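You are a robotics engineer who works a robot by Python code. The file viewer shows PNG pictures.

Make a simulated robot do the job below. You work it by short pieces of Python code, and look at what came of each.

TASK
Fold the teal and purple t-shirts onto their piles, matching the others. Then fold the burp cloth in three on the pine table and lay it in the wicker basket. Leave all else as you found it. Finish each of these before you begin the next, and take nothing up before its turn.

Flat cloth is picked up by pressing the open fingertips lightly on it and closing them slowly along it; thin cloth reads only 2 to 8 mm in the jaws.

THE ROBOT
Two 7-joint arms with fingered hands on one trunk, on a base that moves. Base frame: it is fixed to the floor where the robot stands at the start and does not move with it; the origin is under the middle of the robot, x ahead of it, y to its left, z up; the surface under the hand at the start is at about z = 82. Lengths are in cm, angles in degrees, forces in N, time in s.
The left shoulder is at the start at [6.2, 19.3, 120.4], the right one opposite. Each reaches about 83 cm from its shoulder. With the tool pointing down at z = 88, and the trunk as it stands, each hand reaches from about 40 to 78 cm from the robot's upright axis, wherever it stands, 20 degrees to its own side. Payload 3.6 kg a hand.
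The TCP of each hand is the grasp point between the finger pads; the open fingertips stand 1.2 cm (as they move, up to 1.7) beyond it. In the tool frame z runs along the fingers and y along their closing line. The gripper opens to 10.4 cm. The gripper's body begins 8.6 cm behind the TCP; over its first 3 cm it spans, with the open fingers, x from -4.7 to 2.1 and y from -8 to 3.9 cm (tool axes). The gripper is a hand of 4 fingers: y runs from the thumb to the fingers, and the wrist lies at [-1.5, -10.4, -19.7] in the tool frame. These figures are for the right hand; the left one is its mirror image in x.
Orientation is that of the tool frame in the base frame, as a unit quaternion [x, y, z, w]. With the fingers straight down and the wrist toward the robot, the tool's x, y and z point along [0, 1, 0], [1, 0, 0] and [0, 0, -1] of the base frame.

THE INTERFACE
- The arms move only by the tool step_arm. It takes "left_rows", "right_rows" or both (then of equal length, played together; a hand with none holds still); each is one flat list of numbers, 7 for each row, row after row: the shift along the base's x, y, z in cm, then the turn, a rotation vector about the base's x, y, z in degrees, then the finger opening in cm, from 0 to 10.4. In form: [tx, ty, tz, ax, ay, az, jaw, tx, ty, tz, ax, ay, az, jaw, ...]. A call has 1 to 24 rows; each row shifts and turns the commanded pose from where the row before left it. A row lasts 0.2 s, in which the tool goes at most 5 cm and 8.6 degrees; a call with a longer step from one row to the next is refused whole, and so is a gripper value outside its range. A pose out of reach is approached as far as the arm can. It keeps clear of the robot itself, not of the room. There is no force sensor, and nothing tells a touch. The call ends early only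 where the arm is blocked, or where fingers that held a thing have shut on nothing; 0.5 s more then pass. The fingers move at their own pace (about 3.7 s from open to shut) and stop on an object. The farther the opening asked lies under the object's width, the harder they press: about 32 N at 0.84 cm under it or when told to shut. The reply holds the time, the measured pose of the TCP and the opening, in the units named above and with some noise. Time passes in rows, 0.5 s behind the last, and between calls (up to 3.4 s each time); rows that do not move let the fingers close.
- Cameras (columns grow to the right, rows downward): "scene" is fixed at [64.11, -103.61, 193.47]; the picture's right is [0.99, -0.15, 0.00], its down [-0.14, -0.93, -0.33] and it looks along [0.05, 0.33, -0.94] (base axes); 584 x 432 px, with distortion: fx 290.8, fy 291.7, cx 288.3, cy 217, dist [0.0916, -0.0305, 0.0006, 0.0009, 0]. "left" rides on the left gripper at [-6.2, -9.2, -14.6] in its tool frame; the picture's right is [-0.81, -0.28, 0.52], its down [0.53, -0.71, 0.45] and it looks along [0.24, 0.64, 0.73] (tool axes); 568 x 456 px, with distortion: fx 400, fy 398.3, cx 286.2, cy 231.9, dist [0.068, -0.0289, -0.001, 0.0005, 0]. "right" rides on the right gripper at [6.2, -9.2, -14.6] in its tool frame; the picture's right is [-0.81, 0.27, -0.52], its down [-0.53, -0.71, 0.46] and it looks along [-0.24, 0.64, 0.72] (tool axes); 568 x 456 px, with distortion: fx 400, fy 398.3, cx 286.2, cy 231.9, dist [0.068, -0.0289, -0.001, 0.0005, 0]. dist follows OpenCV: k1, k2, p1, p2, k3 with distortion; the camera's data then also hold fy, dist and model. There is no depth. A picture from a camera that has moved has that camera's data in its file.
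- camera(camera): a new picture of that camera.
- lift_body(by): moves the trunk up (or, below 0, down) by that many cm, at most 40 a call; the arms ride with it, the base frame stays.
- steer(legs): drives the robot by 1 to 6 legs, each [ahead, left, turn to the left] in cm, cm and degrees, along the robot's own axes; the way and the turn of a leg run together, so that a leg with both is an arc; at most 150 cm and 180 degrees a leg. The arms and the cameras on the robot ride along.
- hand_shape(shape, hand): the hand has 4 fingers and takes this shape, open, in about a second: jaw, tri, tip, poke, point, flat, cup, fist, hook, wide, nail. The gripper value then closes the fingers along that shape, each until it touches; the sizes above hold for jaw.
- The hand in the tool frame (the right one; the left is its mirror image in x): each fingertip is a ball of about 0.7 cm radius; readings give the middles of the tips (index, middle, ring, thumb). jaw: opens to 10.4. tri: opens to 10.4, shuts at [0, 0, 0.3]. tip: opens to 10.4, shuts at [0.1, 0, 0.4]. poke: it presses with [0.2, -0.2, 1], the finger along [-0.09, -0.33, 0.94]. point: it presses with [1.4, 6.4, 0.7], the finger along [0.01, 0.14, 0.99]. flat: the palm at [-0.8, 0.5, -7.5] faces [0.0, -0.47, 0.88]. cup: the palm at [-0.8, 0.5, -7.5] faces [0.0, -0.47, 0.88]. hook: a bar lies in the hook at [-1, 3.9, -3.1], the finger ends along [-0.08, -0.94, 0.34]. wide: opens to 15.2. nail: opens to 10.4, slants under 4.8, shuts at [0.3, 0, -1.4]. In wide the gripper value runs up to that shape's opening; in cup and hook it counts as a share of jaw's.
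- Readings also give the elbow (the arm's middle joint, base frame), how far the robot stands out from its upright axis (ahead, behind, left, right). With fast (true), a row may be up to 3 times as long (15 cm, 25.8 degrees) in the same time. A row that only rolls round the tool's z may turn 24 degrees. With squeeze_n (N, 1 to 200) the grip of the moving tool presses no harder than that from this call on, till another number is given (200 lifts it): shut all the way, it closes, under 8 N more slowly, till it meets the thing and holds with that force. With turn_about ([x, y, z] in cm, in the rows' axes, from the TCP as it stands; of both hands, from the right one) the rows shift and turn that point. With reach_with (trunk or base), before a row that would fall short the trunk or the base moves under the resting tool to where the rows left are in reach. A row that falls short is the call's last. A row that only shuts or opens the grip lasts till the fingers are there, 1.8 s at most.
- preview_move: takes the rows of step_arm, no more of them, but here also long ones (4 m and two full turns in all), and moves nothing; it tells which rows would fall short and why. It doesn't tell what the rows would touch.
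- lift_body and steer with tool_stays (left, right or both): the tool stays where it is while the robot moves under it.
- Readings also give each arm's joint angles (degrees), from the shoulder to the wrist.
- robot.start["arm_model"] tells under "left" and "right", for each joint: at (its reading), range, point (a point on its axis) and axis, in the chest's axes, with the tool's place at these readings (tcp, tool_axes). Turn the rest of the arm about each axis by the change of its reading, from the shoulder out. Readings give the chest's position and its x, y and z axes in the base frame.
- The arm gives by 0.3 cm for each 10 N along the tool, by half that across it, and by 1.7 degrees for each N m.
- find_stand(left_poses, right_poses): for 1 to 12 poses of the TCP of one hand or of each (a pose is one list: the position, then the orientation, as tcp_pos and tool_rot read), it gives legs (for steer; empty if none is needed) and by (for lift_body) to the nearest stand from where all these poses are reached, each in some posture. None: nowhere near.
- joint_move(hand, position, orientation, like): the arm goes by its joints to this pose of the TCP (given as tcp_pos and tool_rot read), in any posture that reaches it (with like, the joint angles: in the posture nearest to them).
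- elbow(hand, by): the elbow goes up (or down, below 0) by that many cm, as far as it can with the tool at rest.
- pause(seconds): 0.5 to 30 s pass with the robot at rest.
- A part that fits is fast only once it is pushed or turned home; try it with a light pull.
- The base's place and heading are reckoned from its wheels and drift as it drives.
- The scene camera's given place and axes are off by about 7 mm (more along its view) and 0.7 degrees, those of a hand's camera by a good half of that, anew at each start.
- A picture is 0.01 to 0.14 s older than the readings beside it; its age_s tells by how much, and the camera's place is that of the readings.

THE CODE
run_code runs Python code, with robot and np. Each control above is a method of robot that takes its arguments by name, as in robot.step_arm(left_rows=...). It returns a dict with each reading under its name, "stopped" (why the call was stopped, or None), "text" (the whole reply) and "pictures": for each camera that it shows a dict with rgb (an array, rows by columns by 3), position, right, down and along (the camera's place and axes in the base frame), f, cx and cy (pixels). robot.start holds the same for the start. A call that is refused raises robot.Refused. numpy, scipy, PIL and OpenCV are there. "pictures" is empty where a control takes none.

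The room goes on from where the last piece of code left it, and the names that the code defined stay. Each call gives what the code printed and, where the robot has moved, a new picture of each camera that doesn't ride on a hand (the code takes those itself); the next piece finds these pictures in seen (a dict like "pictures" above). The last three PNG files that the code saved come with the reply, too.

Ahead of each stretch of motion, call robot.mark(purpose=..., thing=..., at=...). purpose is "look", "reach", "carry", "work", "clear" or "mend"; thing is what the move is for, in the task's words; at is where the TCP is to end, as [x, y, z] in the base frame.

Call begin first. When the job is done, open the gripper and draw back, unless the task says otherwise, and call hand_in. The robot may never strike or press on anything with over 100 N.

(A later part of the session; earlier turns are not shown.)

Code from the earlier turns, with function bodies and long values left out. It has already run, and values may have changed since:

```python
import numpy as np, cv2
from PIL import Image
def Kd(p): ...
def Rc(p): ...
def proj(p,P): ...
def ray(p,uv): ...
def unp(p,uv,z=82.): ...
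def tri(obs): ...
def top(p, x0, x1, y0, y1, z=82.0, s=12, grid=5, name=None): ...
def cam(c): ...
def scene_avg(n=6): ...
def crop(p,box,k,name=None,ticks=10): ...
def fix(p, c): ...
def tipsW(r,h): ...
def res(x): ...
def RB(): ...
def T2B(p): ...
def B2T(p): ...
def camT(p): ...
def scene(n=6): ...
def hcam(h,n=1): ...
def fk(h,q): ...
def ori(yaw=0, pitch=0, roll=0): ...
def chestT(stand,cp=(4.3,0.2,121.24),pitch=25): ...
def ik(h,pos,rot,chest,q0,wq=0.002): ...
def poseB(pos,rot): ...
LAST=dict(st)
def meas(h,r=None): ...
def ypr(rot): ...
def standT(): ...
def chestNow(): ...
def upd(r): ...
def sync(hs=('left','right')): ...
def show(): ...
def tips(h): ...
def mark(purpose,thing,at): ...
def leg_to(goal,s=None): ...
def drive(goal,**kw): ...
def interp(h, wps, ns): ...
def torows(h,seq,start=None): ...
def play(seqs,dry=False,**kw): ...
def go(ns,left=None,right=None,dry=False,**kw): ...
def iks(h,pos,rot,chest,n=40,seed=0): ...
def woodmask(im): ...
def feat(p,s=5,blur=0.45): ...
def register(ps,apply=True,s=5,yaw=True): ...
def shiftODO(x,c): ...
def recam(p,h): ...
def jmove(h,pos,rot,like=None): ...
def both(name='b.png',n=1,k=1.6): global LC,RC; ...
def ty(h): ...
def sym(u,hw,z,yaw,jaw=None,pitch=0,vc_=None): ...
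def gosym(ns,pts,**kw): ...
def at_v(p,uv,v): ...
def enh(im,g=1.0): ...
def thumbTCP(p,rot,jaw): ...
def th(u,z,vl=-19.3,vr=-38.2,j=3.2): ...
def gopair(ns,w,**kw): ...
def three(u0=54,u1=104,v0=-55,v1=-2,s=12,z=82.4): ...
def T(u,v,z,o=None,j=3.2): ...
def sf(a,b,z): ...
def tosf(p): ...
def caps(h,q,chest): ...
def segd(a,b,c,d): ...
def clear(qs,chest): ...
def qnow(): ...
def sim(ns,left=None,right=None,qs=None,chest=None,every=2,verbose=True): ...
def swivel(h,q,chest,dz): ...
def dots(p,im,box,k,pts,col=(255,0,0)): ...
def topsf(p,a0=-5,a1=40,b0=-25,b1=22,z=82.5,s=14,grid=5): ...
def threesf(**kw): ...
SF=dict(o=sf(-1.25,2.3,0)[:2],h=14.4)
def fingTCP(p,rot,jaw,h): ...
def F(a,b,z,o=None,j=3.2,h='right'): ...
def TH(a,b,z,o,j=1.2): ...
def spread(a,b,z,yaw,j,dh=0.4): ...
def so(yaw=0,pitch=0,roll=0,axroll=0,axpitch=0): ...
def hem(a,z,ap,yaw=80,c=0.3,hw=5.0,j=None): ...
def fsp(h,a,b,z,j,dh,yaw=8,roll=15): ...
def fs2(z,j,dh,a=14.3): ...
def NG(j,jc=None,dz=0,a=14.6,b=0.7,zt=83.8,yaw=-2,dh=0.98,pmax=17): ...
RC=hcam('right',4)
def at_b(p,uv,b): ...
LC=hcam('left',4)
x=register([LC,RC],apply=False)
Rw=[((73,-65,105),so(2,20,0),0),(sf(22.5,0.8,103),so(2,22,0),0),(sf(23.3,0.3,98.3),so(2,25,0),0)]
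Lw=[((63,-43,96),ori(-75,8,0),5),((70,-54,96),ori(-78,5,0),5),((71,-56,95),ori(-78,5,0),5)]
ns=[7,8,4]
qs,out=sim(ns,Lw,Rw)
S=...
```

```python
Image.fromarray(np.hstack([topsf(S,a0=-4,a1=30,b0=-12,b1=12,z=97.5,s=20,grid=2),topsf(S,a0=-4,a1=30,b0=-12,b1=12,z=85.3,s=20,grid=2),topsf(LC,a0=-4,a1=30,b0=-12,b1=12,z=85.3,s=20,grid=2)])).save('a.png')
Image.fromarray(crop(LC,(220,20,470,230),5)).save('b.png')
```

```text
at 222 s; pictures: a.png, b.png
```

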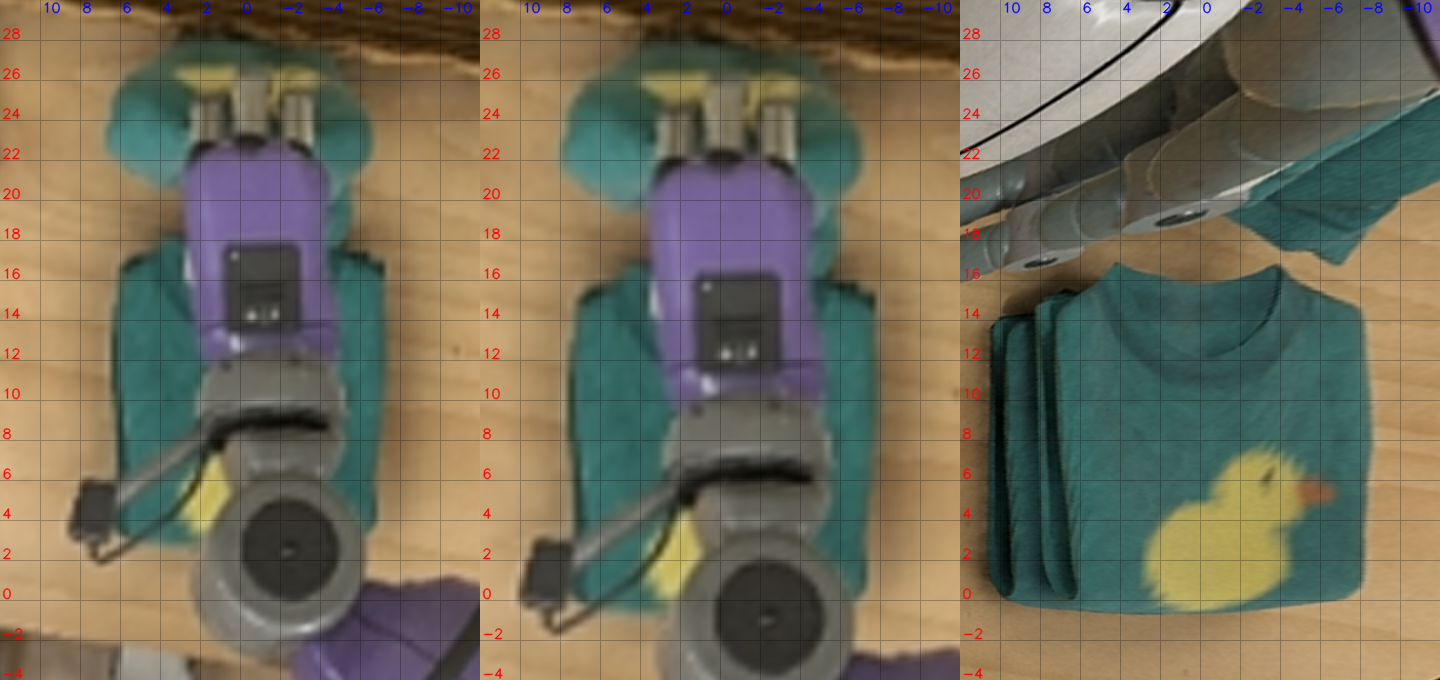

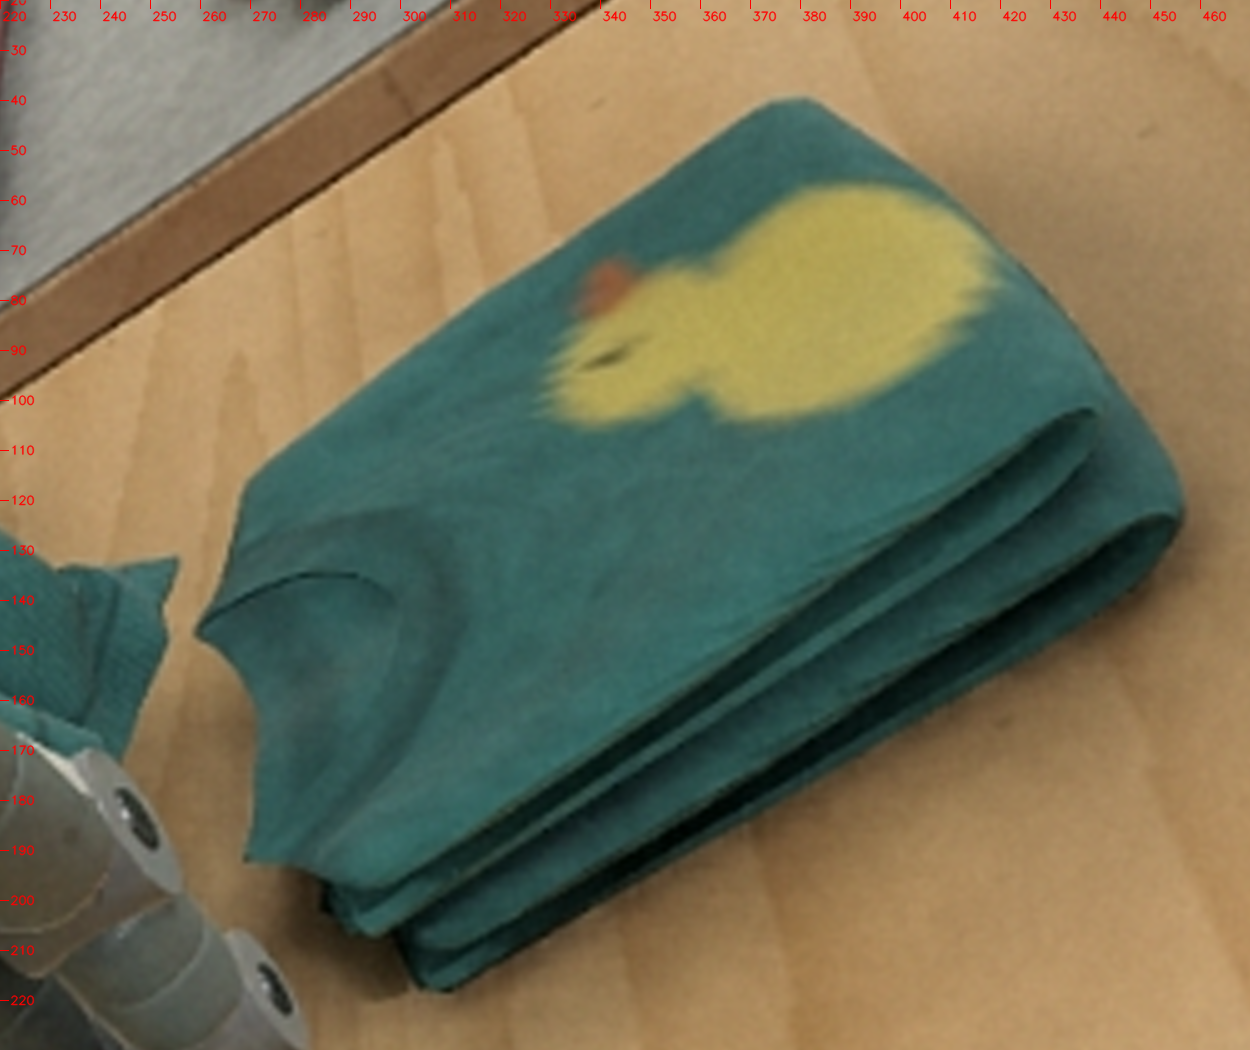

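```python
Rw=[(sf(18,0.3,97.9),so(2,28,0),0),(sf(12.5,0.3,96.6),so(2,35,0),0),(sf(7.5,0.3,94.2),so(1,44,0),0)]
Lw=[((72.5,-56,95),ori(-79,5,0),5),((74,-57,95),ori(-81,4,0),5),((75,-58,95),ori(-83,3,0),5)]
ns=[5,5,5]
qs,out=sim(ns,Lw,Rw)
if min(o[1] for o in out)>1 and max(o[4] for o in out)<0.3:
    go(ns,Lw,Rw); both('b.png',2); S=scene(4); Image.fromarray(crop(S,(180,260,310,360),8)).save('a.png')
```

```text
0:13.7 fing-cam e0.0 low100palm | 2:14.7 fing-cam e0.0 low100palm | 4:16.2 fing-cam e0.0 low100palm | 6:17.1 fing-thumb e0.0 low100palm | 8:16.5 fing-fing e0.0 low100palm | 10:16.4 fing-fing e0.0 low99palm | 12:16.6 fing-fing e0.0 low98palm | 14:17.1 fing-fing e0.0 low96palm
{'left': [101, 22, -76, 66, 107, -67, -55], 'right': [82, 71, -101, 135, -38, -69, 109]}
left [ 75.04 -57.87  94.96] [-83.    3.   -0.1] jaw 4.97 err [ 0.04  0.13 -0.04] q [101, 22, -76, 66, 106, -68, -56] elb [ 50. -33. 114.]
right [ 69.41 -80.58  94.25] [ 9.3 44.1  0.2] jaw 0.73 err [0.04 0.07 0.05] q [82, 71, -101, 135, -37, -69, 109] elb [  42. -111.  113.]
stand [ 18.8 -66.2   8.2] chest [ 23.  -65.6 121.2] t 225.1
at 227 s; pictures: scene, b.png, a.png
```

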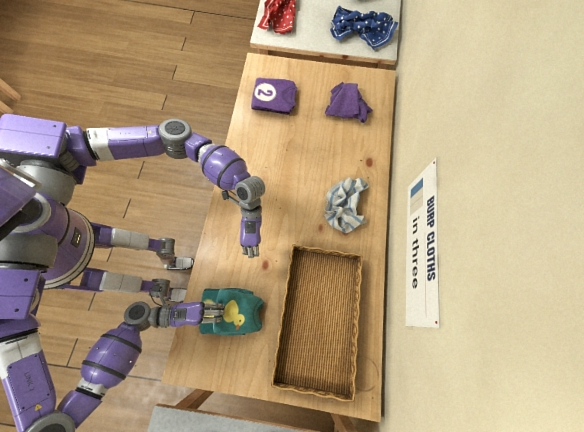

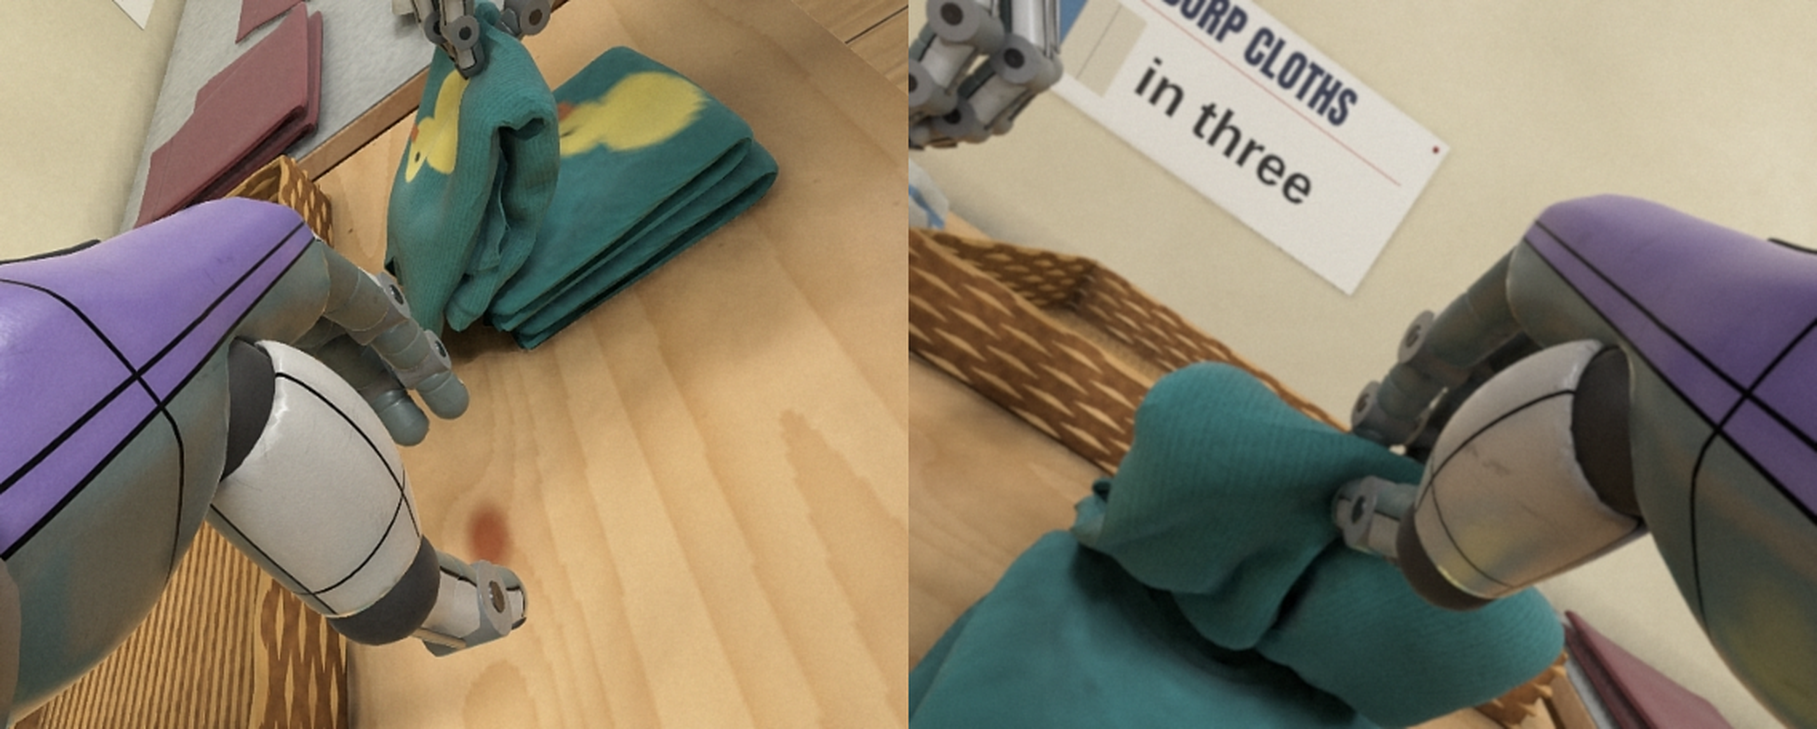

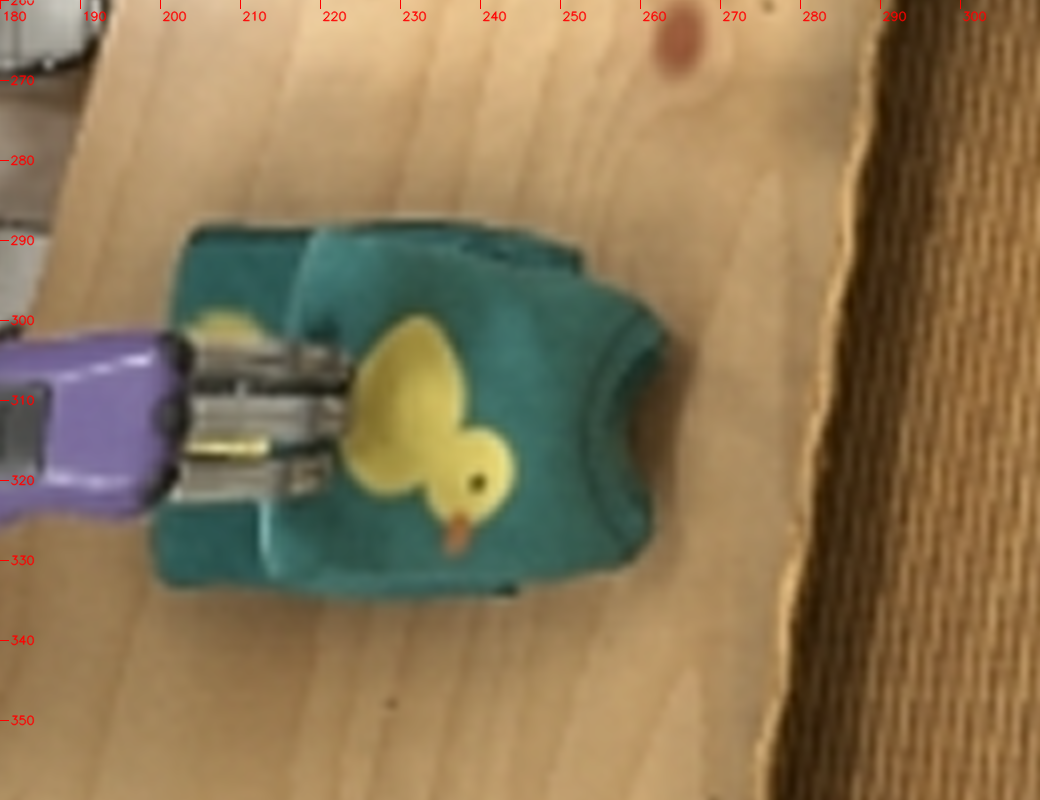

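```python
Rw=[(sf(3.2,0.2,91.2),so(2,52,0),0),(sf(1.0,0.2,88.4),so(2,57,0),0)]
ns=[5,5]
qs,out=sim(ns,None,Rw)
if min(o[1] for o in out)>1 and max(o[4] for o in out)<0.3:
    go(ns,None,Rw); both('b.png',2); S=scene(6)
    Image.fromarray(np.hstack([topsf(S,a0=-6,a1=24,b0=-12,b1=12,z=87,s=25,grid=2),topsf(LC,a0=-6,a1=24,b0=-12,b1=12,z=87,s=25,grid=2)])).save('a.png')
```

```text
1:18.3 fing-fing e0.0 low94cam | 3:19.3 fing-fing e0.0 low92fore2 | 5:20.2 fing-fing e0.0 low90fore2 | 7:21.0 fing-fing e0.0 low88fore2 | 9:21.6 fing-fing e0.0 low86fore2
{'left': [101, 22, -76, 66, 106, -68, -56], 'right': [66, 66, -110, 125, -71, -85, 124]}
left [ 75.04 -57.86  94.95] [-83.    3.   -0.1] jaw 4.97 err [ 0.04  0.14 -0.05] q [101, 22, -76, 66, 106, -68, -55] elb [ 50. -33. 114.]
right [ 62.97 -81.66  88.41] [10.1 56.8  0.2] jaw 0.66 err [0.01 0.05 0.01] q [66, 66, -110, 125, -71, -85, 123] elb [  41. -110.  108.]
stand [ 18.8 -66.2   8.2] chest [ 23.1 -65.5 121.2] t 229.5
at 234 s; pictures: scene, b.png, a.png
```

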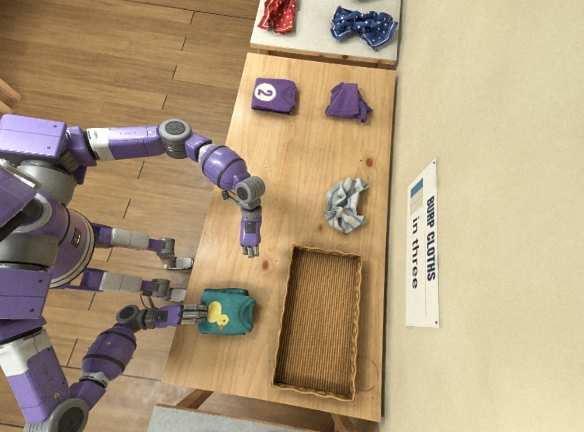

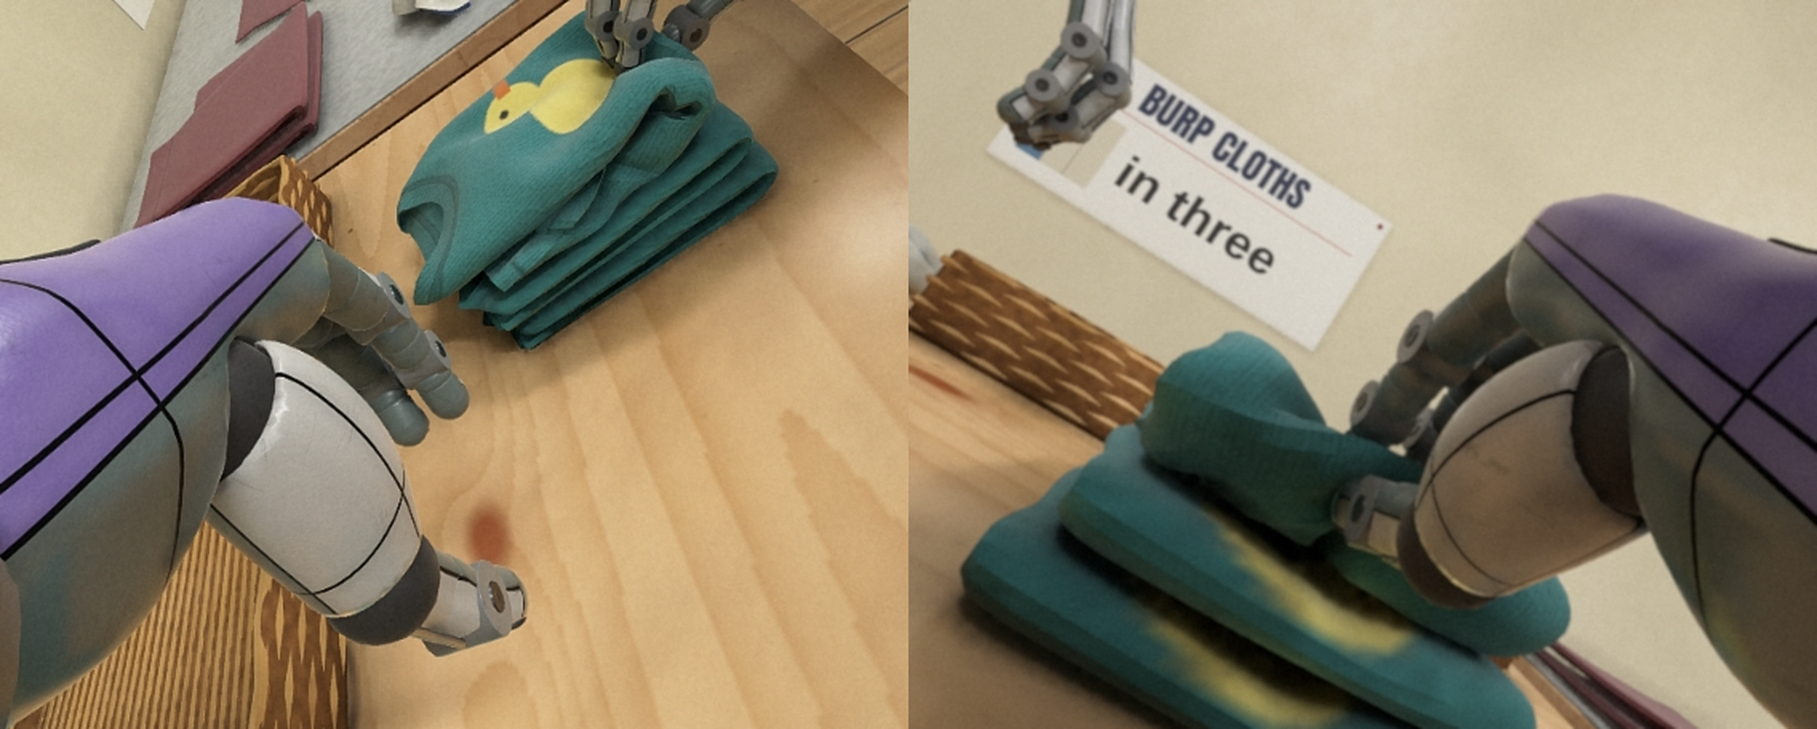

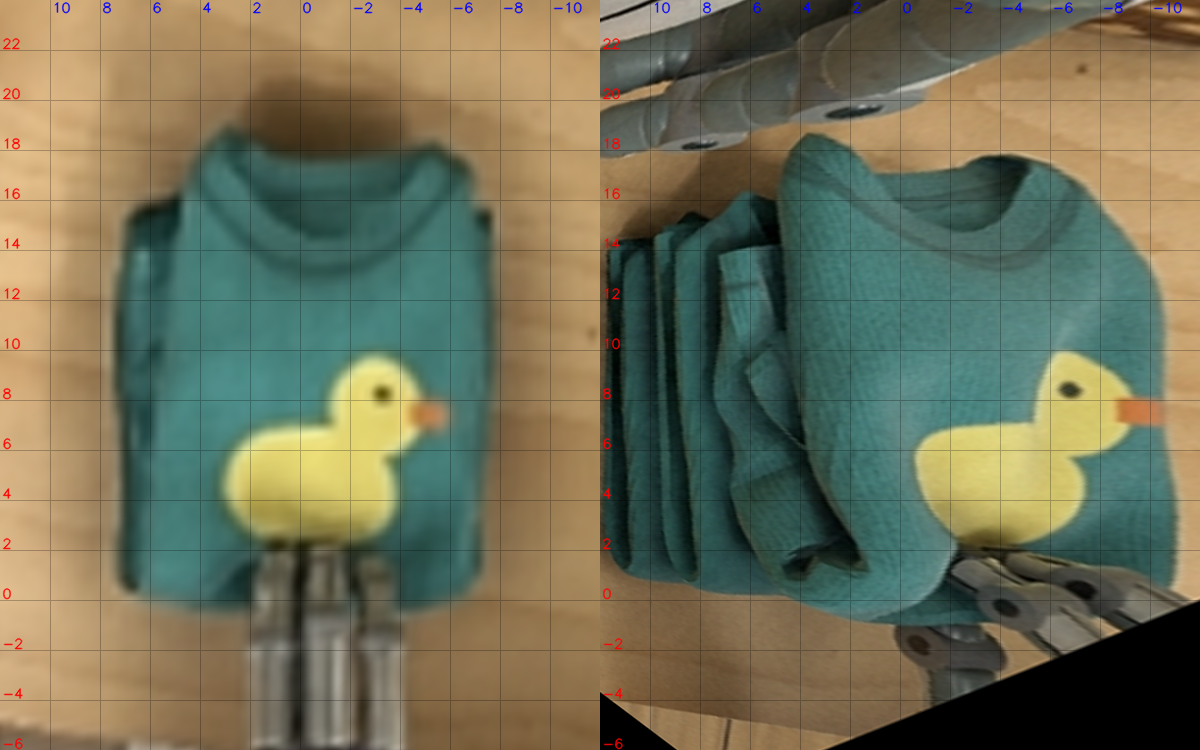

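```python
o=so(5,57,0)
p=sf(-0.4,0.6,87.8); th=p+o.apply([0,-0.4,0.05])
go([4],right=[(p,o,0)])
mark('clear','teal t-shirt',sf(-8,0.6,95))
def TT(dp,o,j): return (thumbTCP(th+np.array(dp),o,j),o,j)
bk=sf(-1,0,0)-sf(0,0,0)
Rw=[TT(bk*0.1,o,1.2),TT(bk*0.4,o,3.5),TT(bk*3.2+[0,0,0.3],so(5,55,0),5),TT(bk*7+[0,0,5],so(3,45,0),5)]
ns=[3,4,4,5]
qs,out=sim(ns,None,Rw)
go(ns,None,Rw); both('b.png',2); S=scene(6)
Image.fromarray(np.hstack([topsf(S,a0=-6,a1=24,b0=-12,b1=12,z=87.5,s=25,grid=2),topsf(LC,a0=-6,a1=24,b0=-12,b1=12,z=87.5,s=25,grid=2)])).save('a.png')
```

```text
left [ 75.04 -57.86  94.95] [-83.    3.   -0.1] jaw 4.97 err [ 0.04  0.14 -0.05] q [101, 22, -76, 66, 106, -68, -55] elb [ 50. -33. 114.]
right [ 61.6  -81.43  87.82] [13.5 57.2  0. ] jaw 0.66 err [0.08 0.08 0.02] q [65, 67, -112, 124, -75, -84, 126] elb [  40. -110.  108.]
stand [ 18.8 -66.2   8.2] chest [ 23.1 -65.5 121.2] t 235.2
1:22.1 fing-fing e0.0 low86fore2 | 3:21.9 fing-fing e0.0 low86fore2 | 5:21.6 fing-fing e0.0 low87fore2 | 7:21.6 fing-fing e0.0 low88fore2 | 9:22.4 fing-fing e0.0 low88fore2 | 11:23.2 fing-fing e0.0 low90fore2 | 13:23.9 fing-fing e0.0 low93fore2 | 15:24.8 fing-fing e2.4 low94fore2
{'left': [101, 22, -76, 66, 106, -68, -55], 'right': [86, 77, -135, 144, -70, -85, 119]}
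SHORT ['right']
clock: 238.9
left_tcp_pos: [55.53, -76.68, 94.95]
left_tool_rot: [0.996, -0.085, -0.003, 0.026]
left_grip_width: 4.97
left_shape: jaw
left_fingertips: [[-0.59, 3.17, 0.44], [1.14, 3.19, 0.4], [2.71, 3.25, 0.02], [0.01, -3.29, 0.29]]
left_joint angles: [100.7, 22.4, -75.6, 66.2, 106.4, -67.7, -55.4]
left_elbow: [38.4, -45.4, 113.6]
right_tcp_pos: [31.82, -94.76, 92.93]
right_tool_rot: [0.671, 0.619, 0.276, 0.301]
right_grip_width: 4.76
right_shape: jaw
right_fingertips: [[0.58, 3.11, 0.41], [-1.07, 3.17, 0.34], [-2.85, 3.2, 0.1], [-0.02, -3.28, 0.22]]
right_joint angles: [65.2, 77.7, -110.7, 144.3, -67.2, -80.5, 113.5]
right_elbow: [3.4, -118.8, 112.5]
right hand out of reach, approached as far as the arm can: row 15 (row 15: joint 4 at its end (1 is at the shoulder); short by 0.9 cm and 1.0 degrees)
right joints allow a turn about the tool's z of: [0.0, -80.0]
trunk travel left (down, up): [-43.5, 10.1]
robot x, y, heading: [-0.71, -68.48, -8.5]
stands out: [64.0, 26.0, 36.0, 56.0]
chest position: [3.55, -69.1, 121.15]
chest axes: [[0.8963, -0.1315, -0.4235], [0.1451, 0.9894, 0.0], [0.4191, -0.0615, 0.9059]]
left [ 75.03 -57.86  94.95] [-83.    3.   -0.1] jaw 4.97 err [ 0.03  0.14 -0.05] q [101, 22, -76, 66, 106, -68, -55] elb [ 50. -33. 114.]
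right [ 57.52 -82.    92.93] [12.2 48.2 -0.2] jaw 4.76 err [ 1.14  0.2  -1.97] q [65, 78, -111, 144, -67, -80, 114] elb [  37. -113.  112.]
stand [ 18.8 -66.2   8.2] chest [ 23.1 -65.5 121.2] t 238.9
Traceback (most recent call last):
  File "code88", line 10, in <module>
    go(ns,None,Rw); both('b.png',2); S=scene(6)
    ~~^^^^^^^^^^^^
  File "code8", line 71, in go
    r=play(seqs,dry=dry,**kw)
  File "code8", line 67, in play
    print('SHORT',bad); print(r['text']); show(); sync(list(seqs)); raise RuntimeError('stopped')
                                                                    ^^^^^^^^^^^^^^^^^^^^^^^^^^^^^
RuntimeError: stopped
at 239 s; pictures: scene
```

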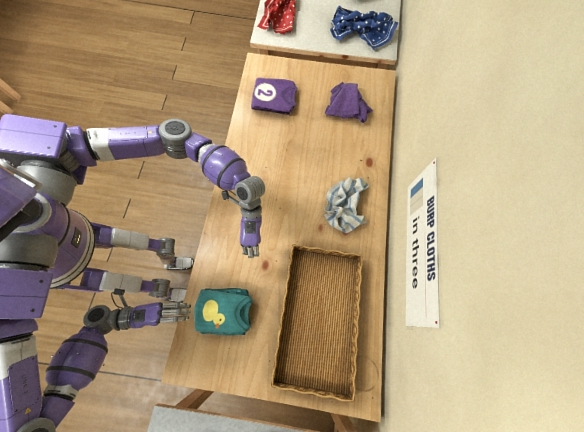

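```python
both('b.png',3); S=scene(8)
Image.fromarray(np.hstack([topsf(S,a0=-6,a1=24,b0=-12,b1=12,z=87.5,s=25,grid=2),topsf(LC,a0=-6,a1=24,b0=-12,b1=12,z=87.5,s=25,grid=2)])).save('a.png')
Image.fromarray(crop(LC,(240,0,500,230),5)).save('c.png')
```

```text
at 239 s; pictures: b.png, a.png, c.png
```

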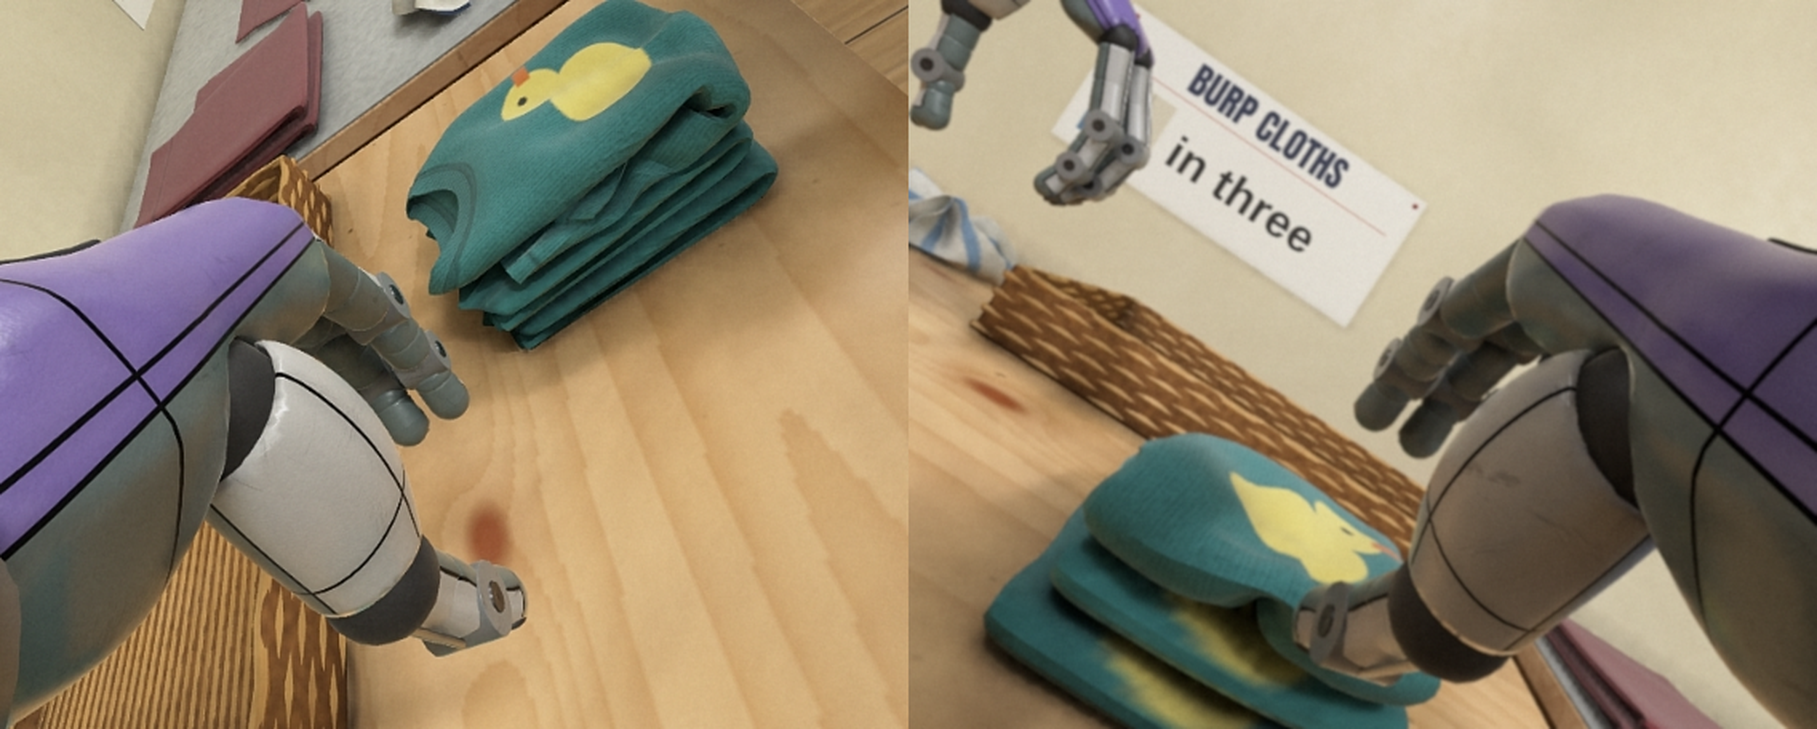

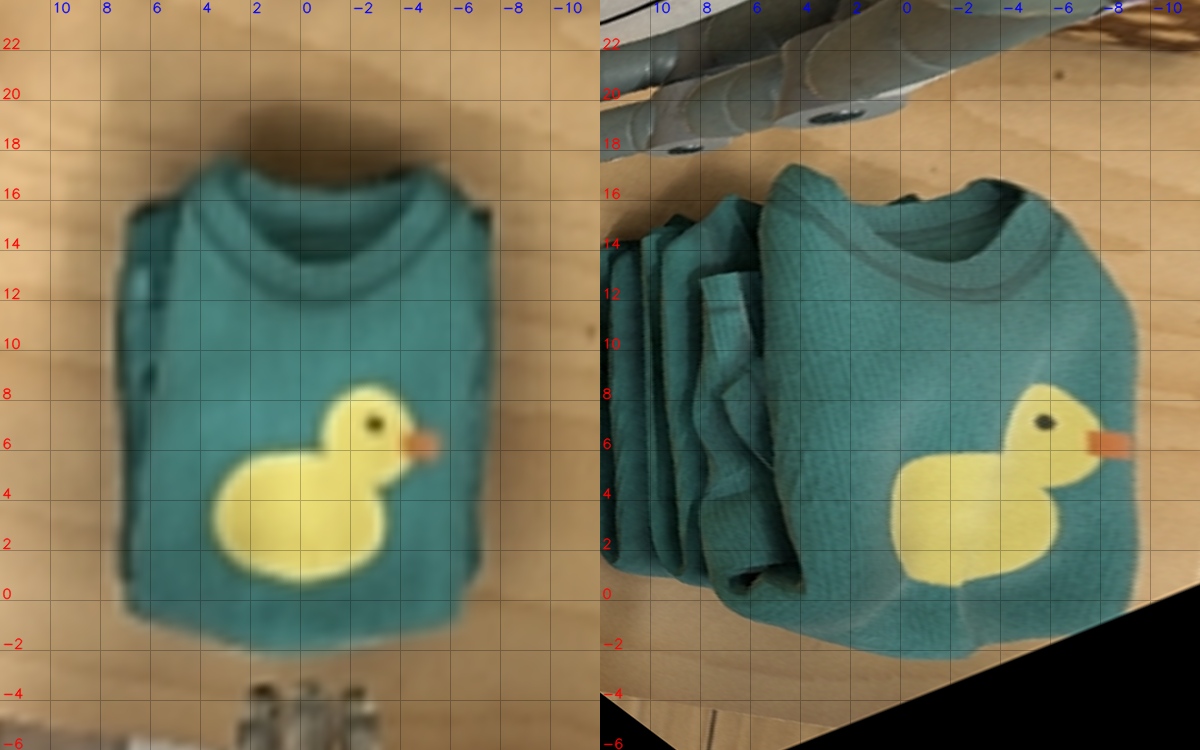

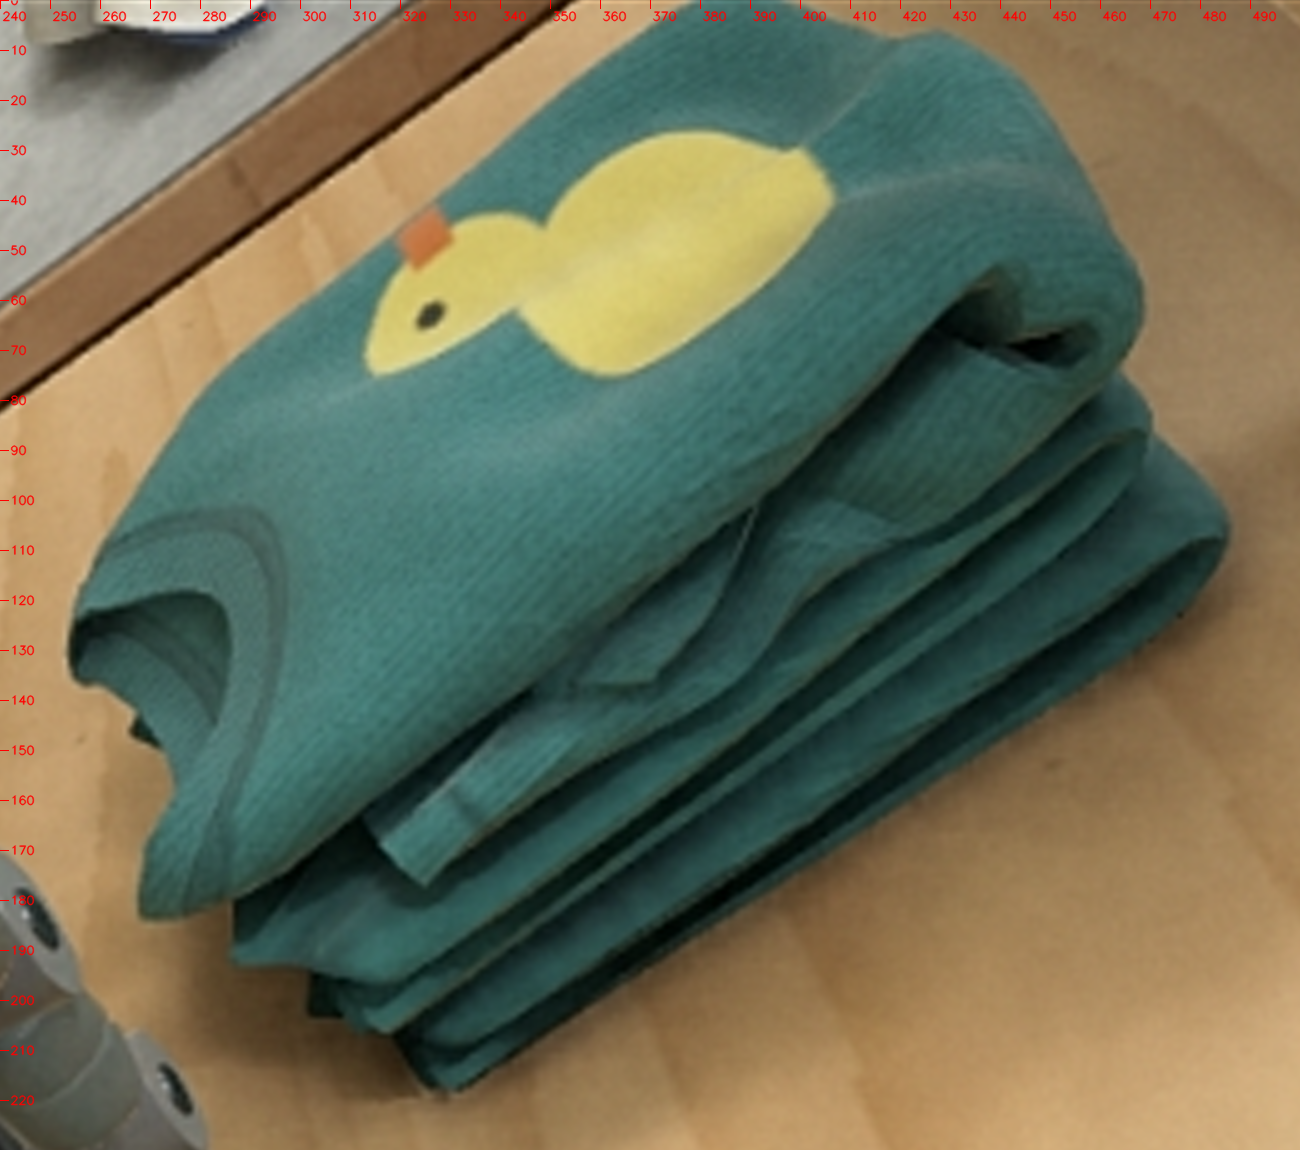

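```python
def px_top(p,a,b,z): return proj(p,sf(a,b,z)[None])[0]
print(tri([(LC,(326,63)),(S,px_top(S,7.05,-2.95,87.5))]))
mark('work','teal t-shirt',sf(7,0,81))
r=robot.hand_shape(shape='flat',hand='right'); upd(r); sync(); show()
ft=np.array(LAST['right_fingertips']); print(ft)
nrm=np.array([0,-0.47,0.88]); alo=np.array([0,0.88,0.47]); palm=np.array([-0.8,0.5,-7.5])
print('below palm plane',(ft-palm)@nrm+0.7,'along',(ft-palm)@alo)
both('b.png',1)
```

```text
(array([ 69.73724763, -83.8754805 ,  89.12000761]), [array([-0.1,  0.1]), array([-0.,  0.])])
left [ 75.04 -57.86  94.96] [-83.    3.   -0.1] jaw 4.97 err [0. 0. 0.] q [101, 22, -76, 66, 106, -68, -55] elb [ 50. -33. 114.]
right [ 57.53 -81.98  92.92] [12.1 48.3 -0.1] jaw 9.59 err [0. 0. 0.] q [65, 78, -111, 144, -67, -81, 114] elb [  37. -113.  112.]
stand [ 18.8 -66.2   8.2] chest [ 23.1 -65.5 121.2] t 239.8
[[ 1.1   9.11 -2.03]
 [-1.12 10.38 -1.74]
 [-3.27  9.11 -1.68]
 [ 4.64  5.29 -4.52]]
below palm plane [1.4669 1.1252 1.7749 1.0711] along [10.1477 11.4016 10.3122  5.6158]
at 240 s; pictures: scene, b.png
```

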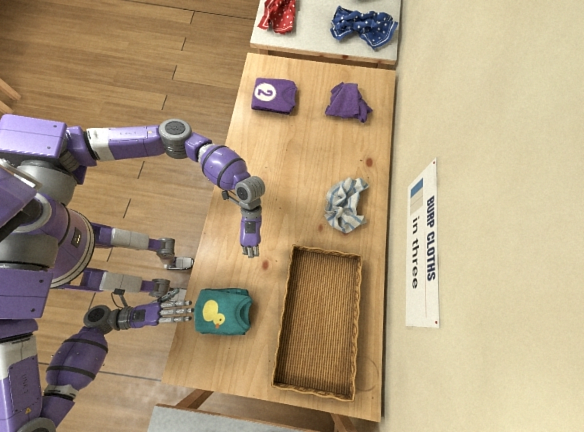

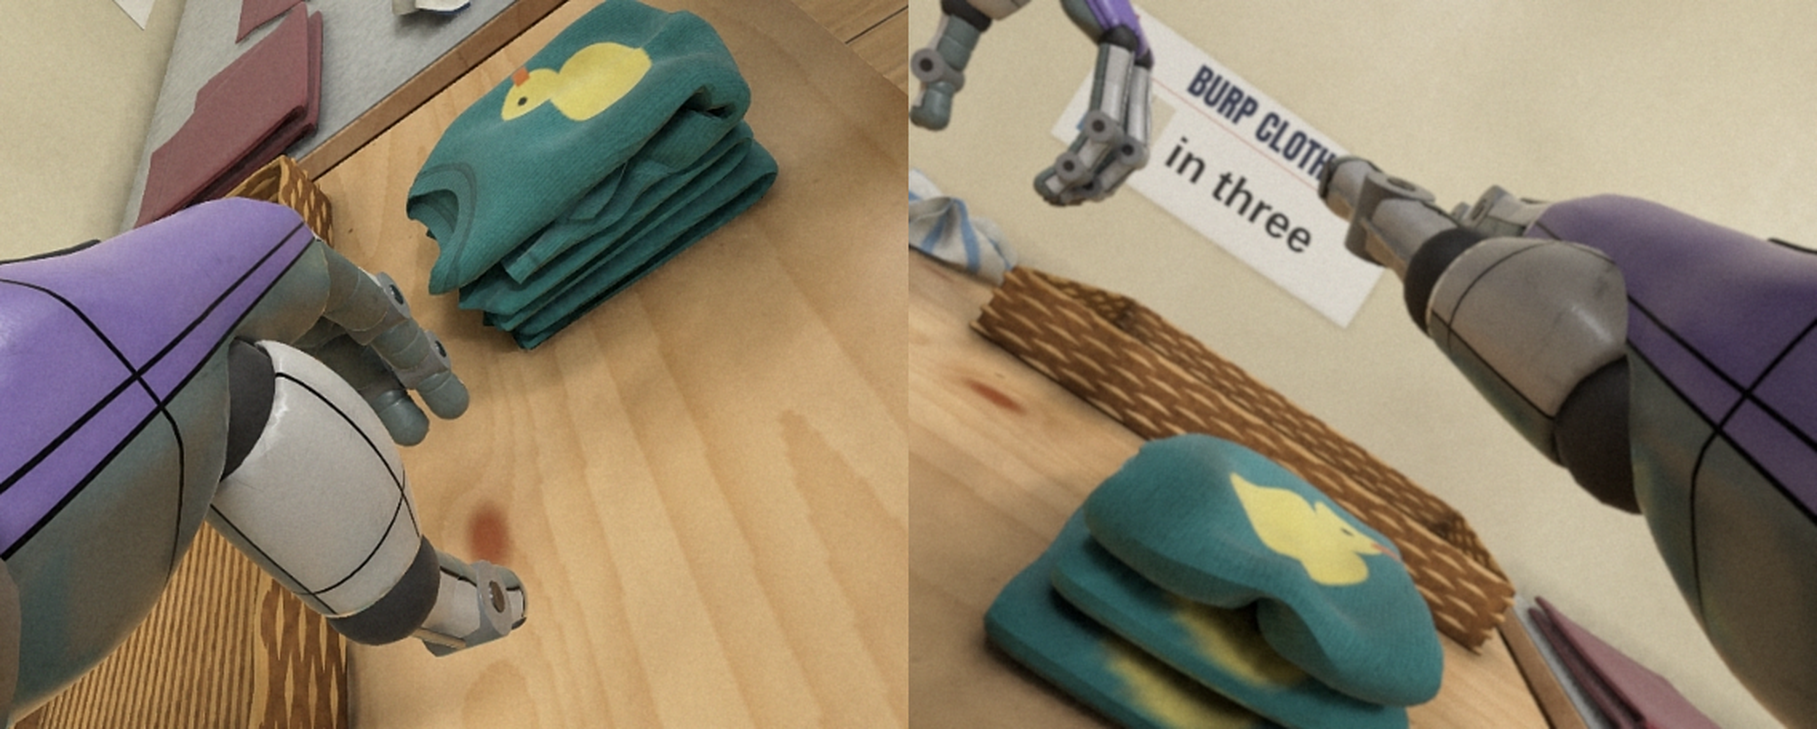

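```python
def PALM(a,b,z,o,h='right'): return (sf(a,b,z)-o.apply([-0.8*(1 if h=='right' else -1),0.5,-7.5]),o,None)
o=so(0,32,0)
Rw=[PALM(-2,-0.5,97,so(1,39,0)),PALM(2.5,-0.8,93,o),PALM(2.5,-0.8,88.6,o)]
ns=[4,4,6]
qs,out=sim(ns,None,Rw)
if max(o_[4] for o_ in out)<0.3:
    go(ns,None,Rw); both('b.png',2); print(np.round(tips('right'),2))
```

```text
1:21.4 fing-fing e0.0 low94palm | 3:19.8 fing-fing e0.0 low93palm | 5:19.0 fing-fing e0.0 low92palm | 7:19.0 fing-fing e0.0 low90palm | 9:19.5 fing-fing e0.0 low88palm | 11:19.9 fing-fing e0.0 low86palm | 13:20.2 fing-fing e0.0 low85palm
{'left': [101, 22, -76, 66, 106, -68, -55], 'right': [74, 64, -103, 121, -35, -65, 113]}
left [ 75.02 -57.85  94.96] [-83.    3.   -0.1] jaw 4.97 err [-0.01  0.01  0.  ] q [101, 22, -76, 66, 106, -68, -56] elb [ 50. -33. 114.]
right [ 68.06 -81.14  81.99] [ 8.2 32.3  0.1] jaw 9.59 err [0.08 0.02 0.02] q [74, 63, -104, 121, -36, -66, 114] elb [  44. -109.  109.]
stand [ 18.8 -66.2   8.2] chest [ 23.  -65.5 121.3] t 243.1
[[ 74.65 -78.96  89.19]
 [ 76.07 -81.16  89.28]
 [ 75.44 -83.48  89.21]
 [ 69.64 -76.92  88.89]]
at 243 s; pictures: scene, b.png
```

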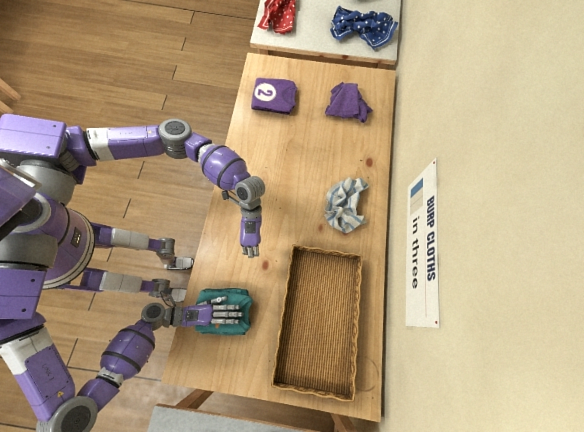

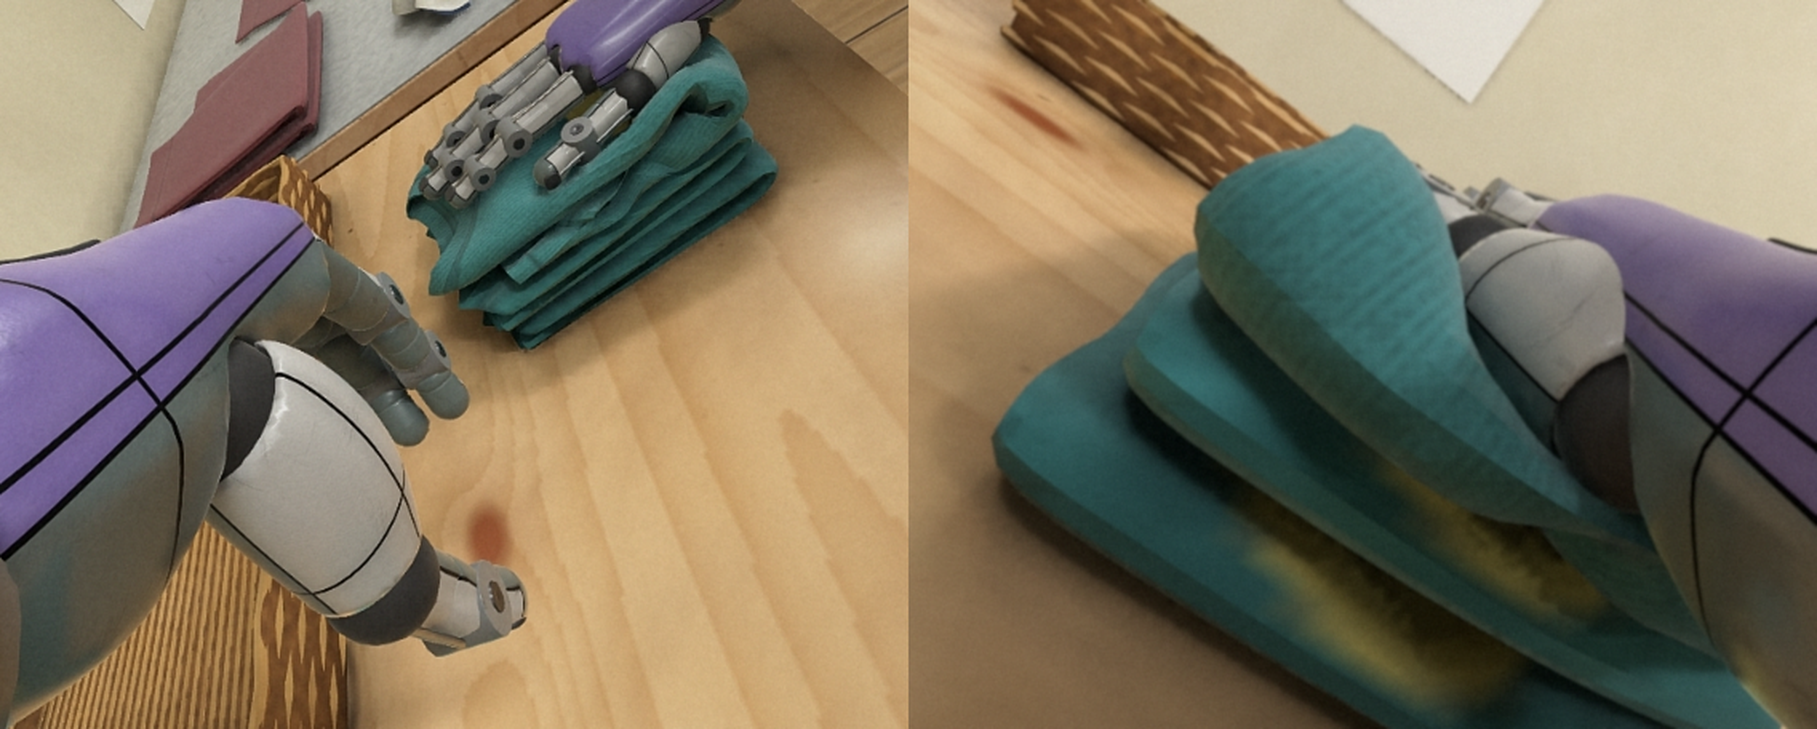

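```python
go([4,2],None,[PALM(2.5,-0.8,87.6,so(0,29.5,0)),(None,None,None)]); both('b.png',2); print(np.round(tips('right'),2))
```

```text
left [ 74.99 -57.86  94.96] [-83.    3.   -0.1] jaw 4.97 err [-0.04 -0.    0.  ] q [100, 22, -76, 66, 106, -68, -56] elb [ 50. -33. 114.]
right [ 67.79 -81.13  81.17] [ 8.4 29.7  0.5] jaw 9.59 err [0.09 0.07 0.34] q [76, 63, -106, 120, -33, -64, 114] elb [  44. -109.  109.]
stand [ 18.8 -66.2   8.2] chest [ 23.  -65.6 121.2] t 245.0
[[ 74.63 -78.88  88.13]
 [ 76.11 -81.07  88.1 ]
 [ 75.5  -83.4   88.05]
 [ 69.77 -76.89  88.22]]
at 245 s; pictures: scene, b.png
```

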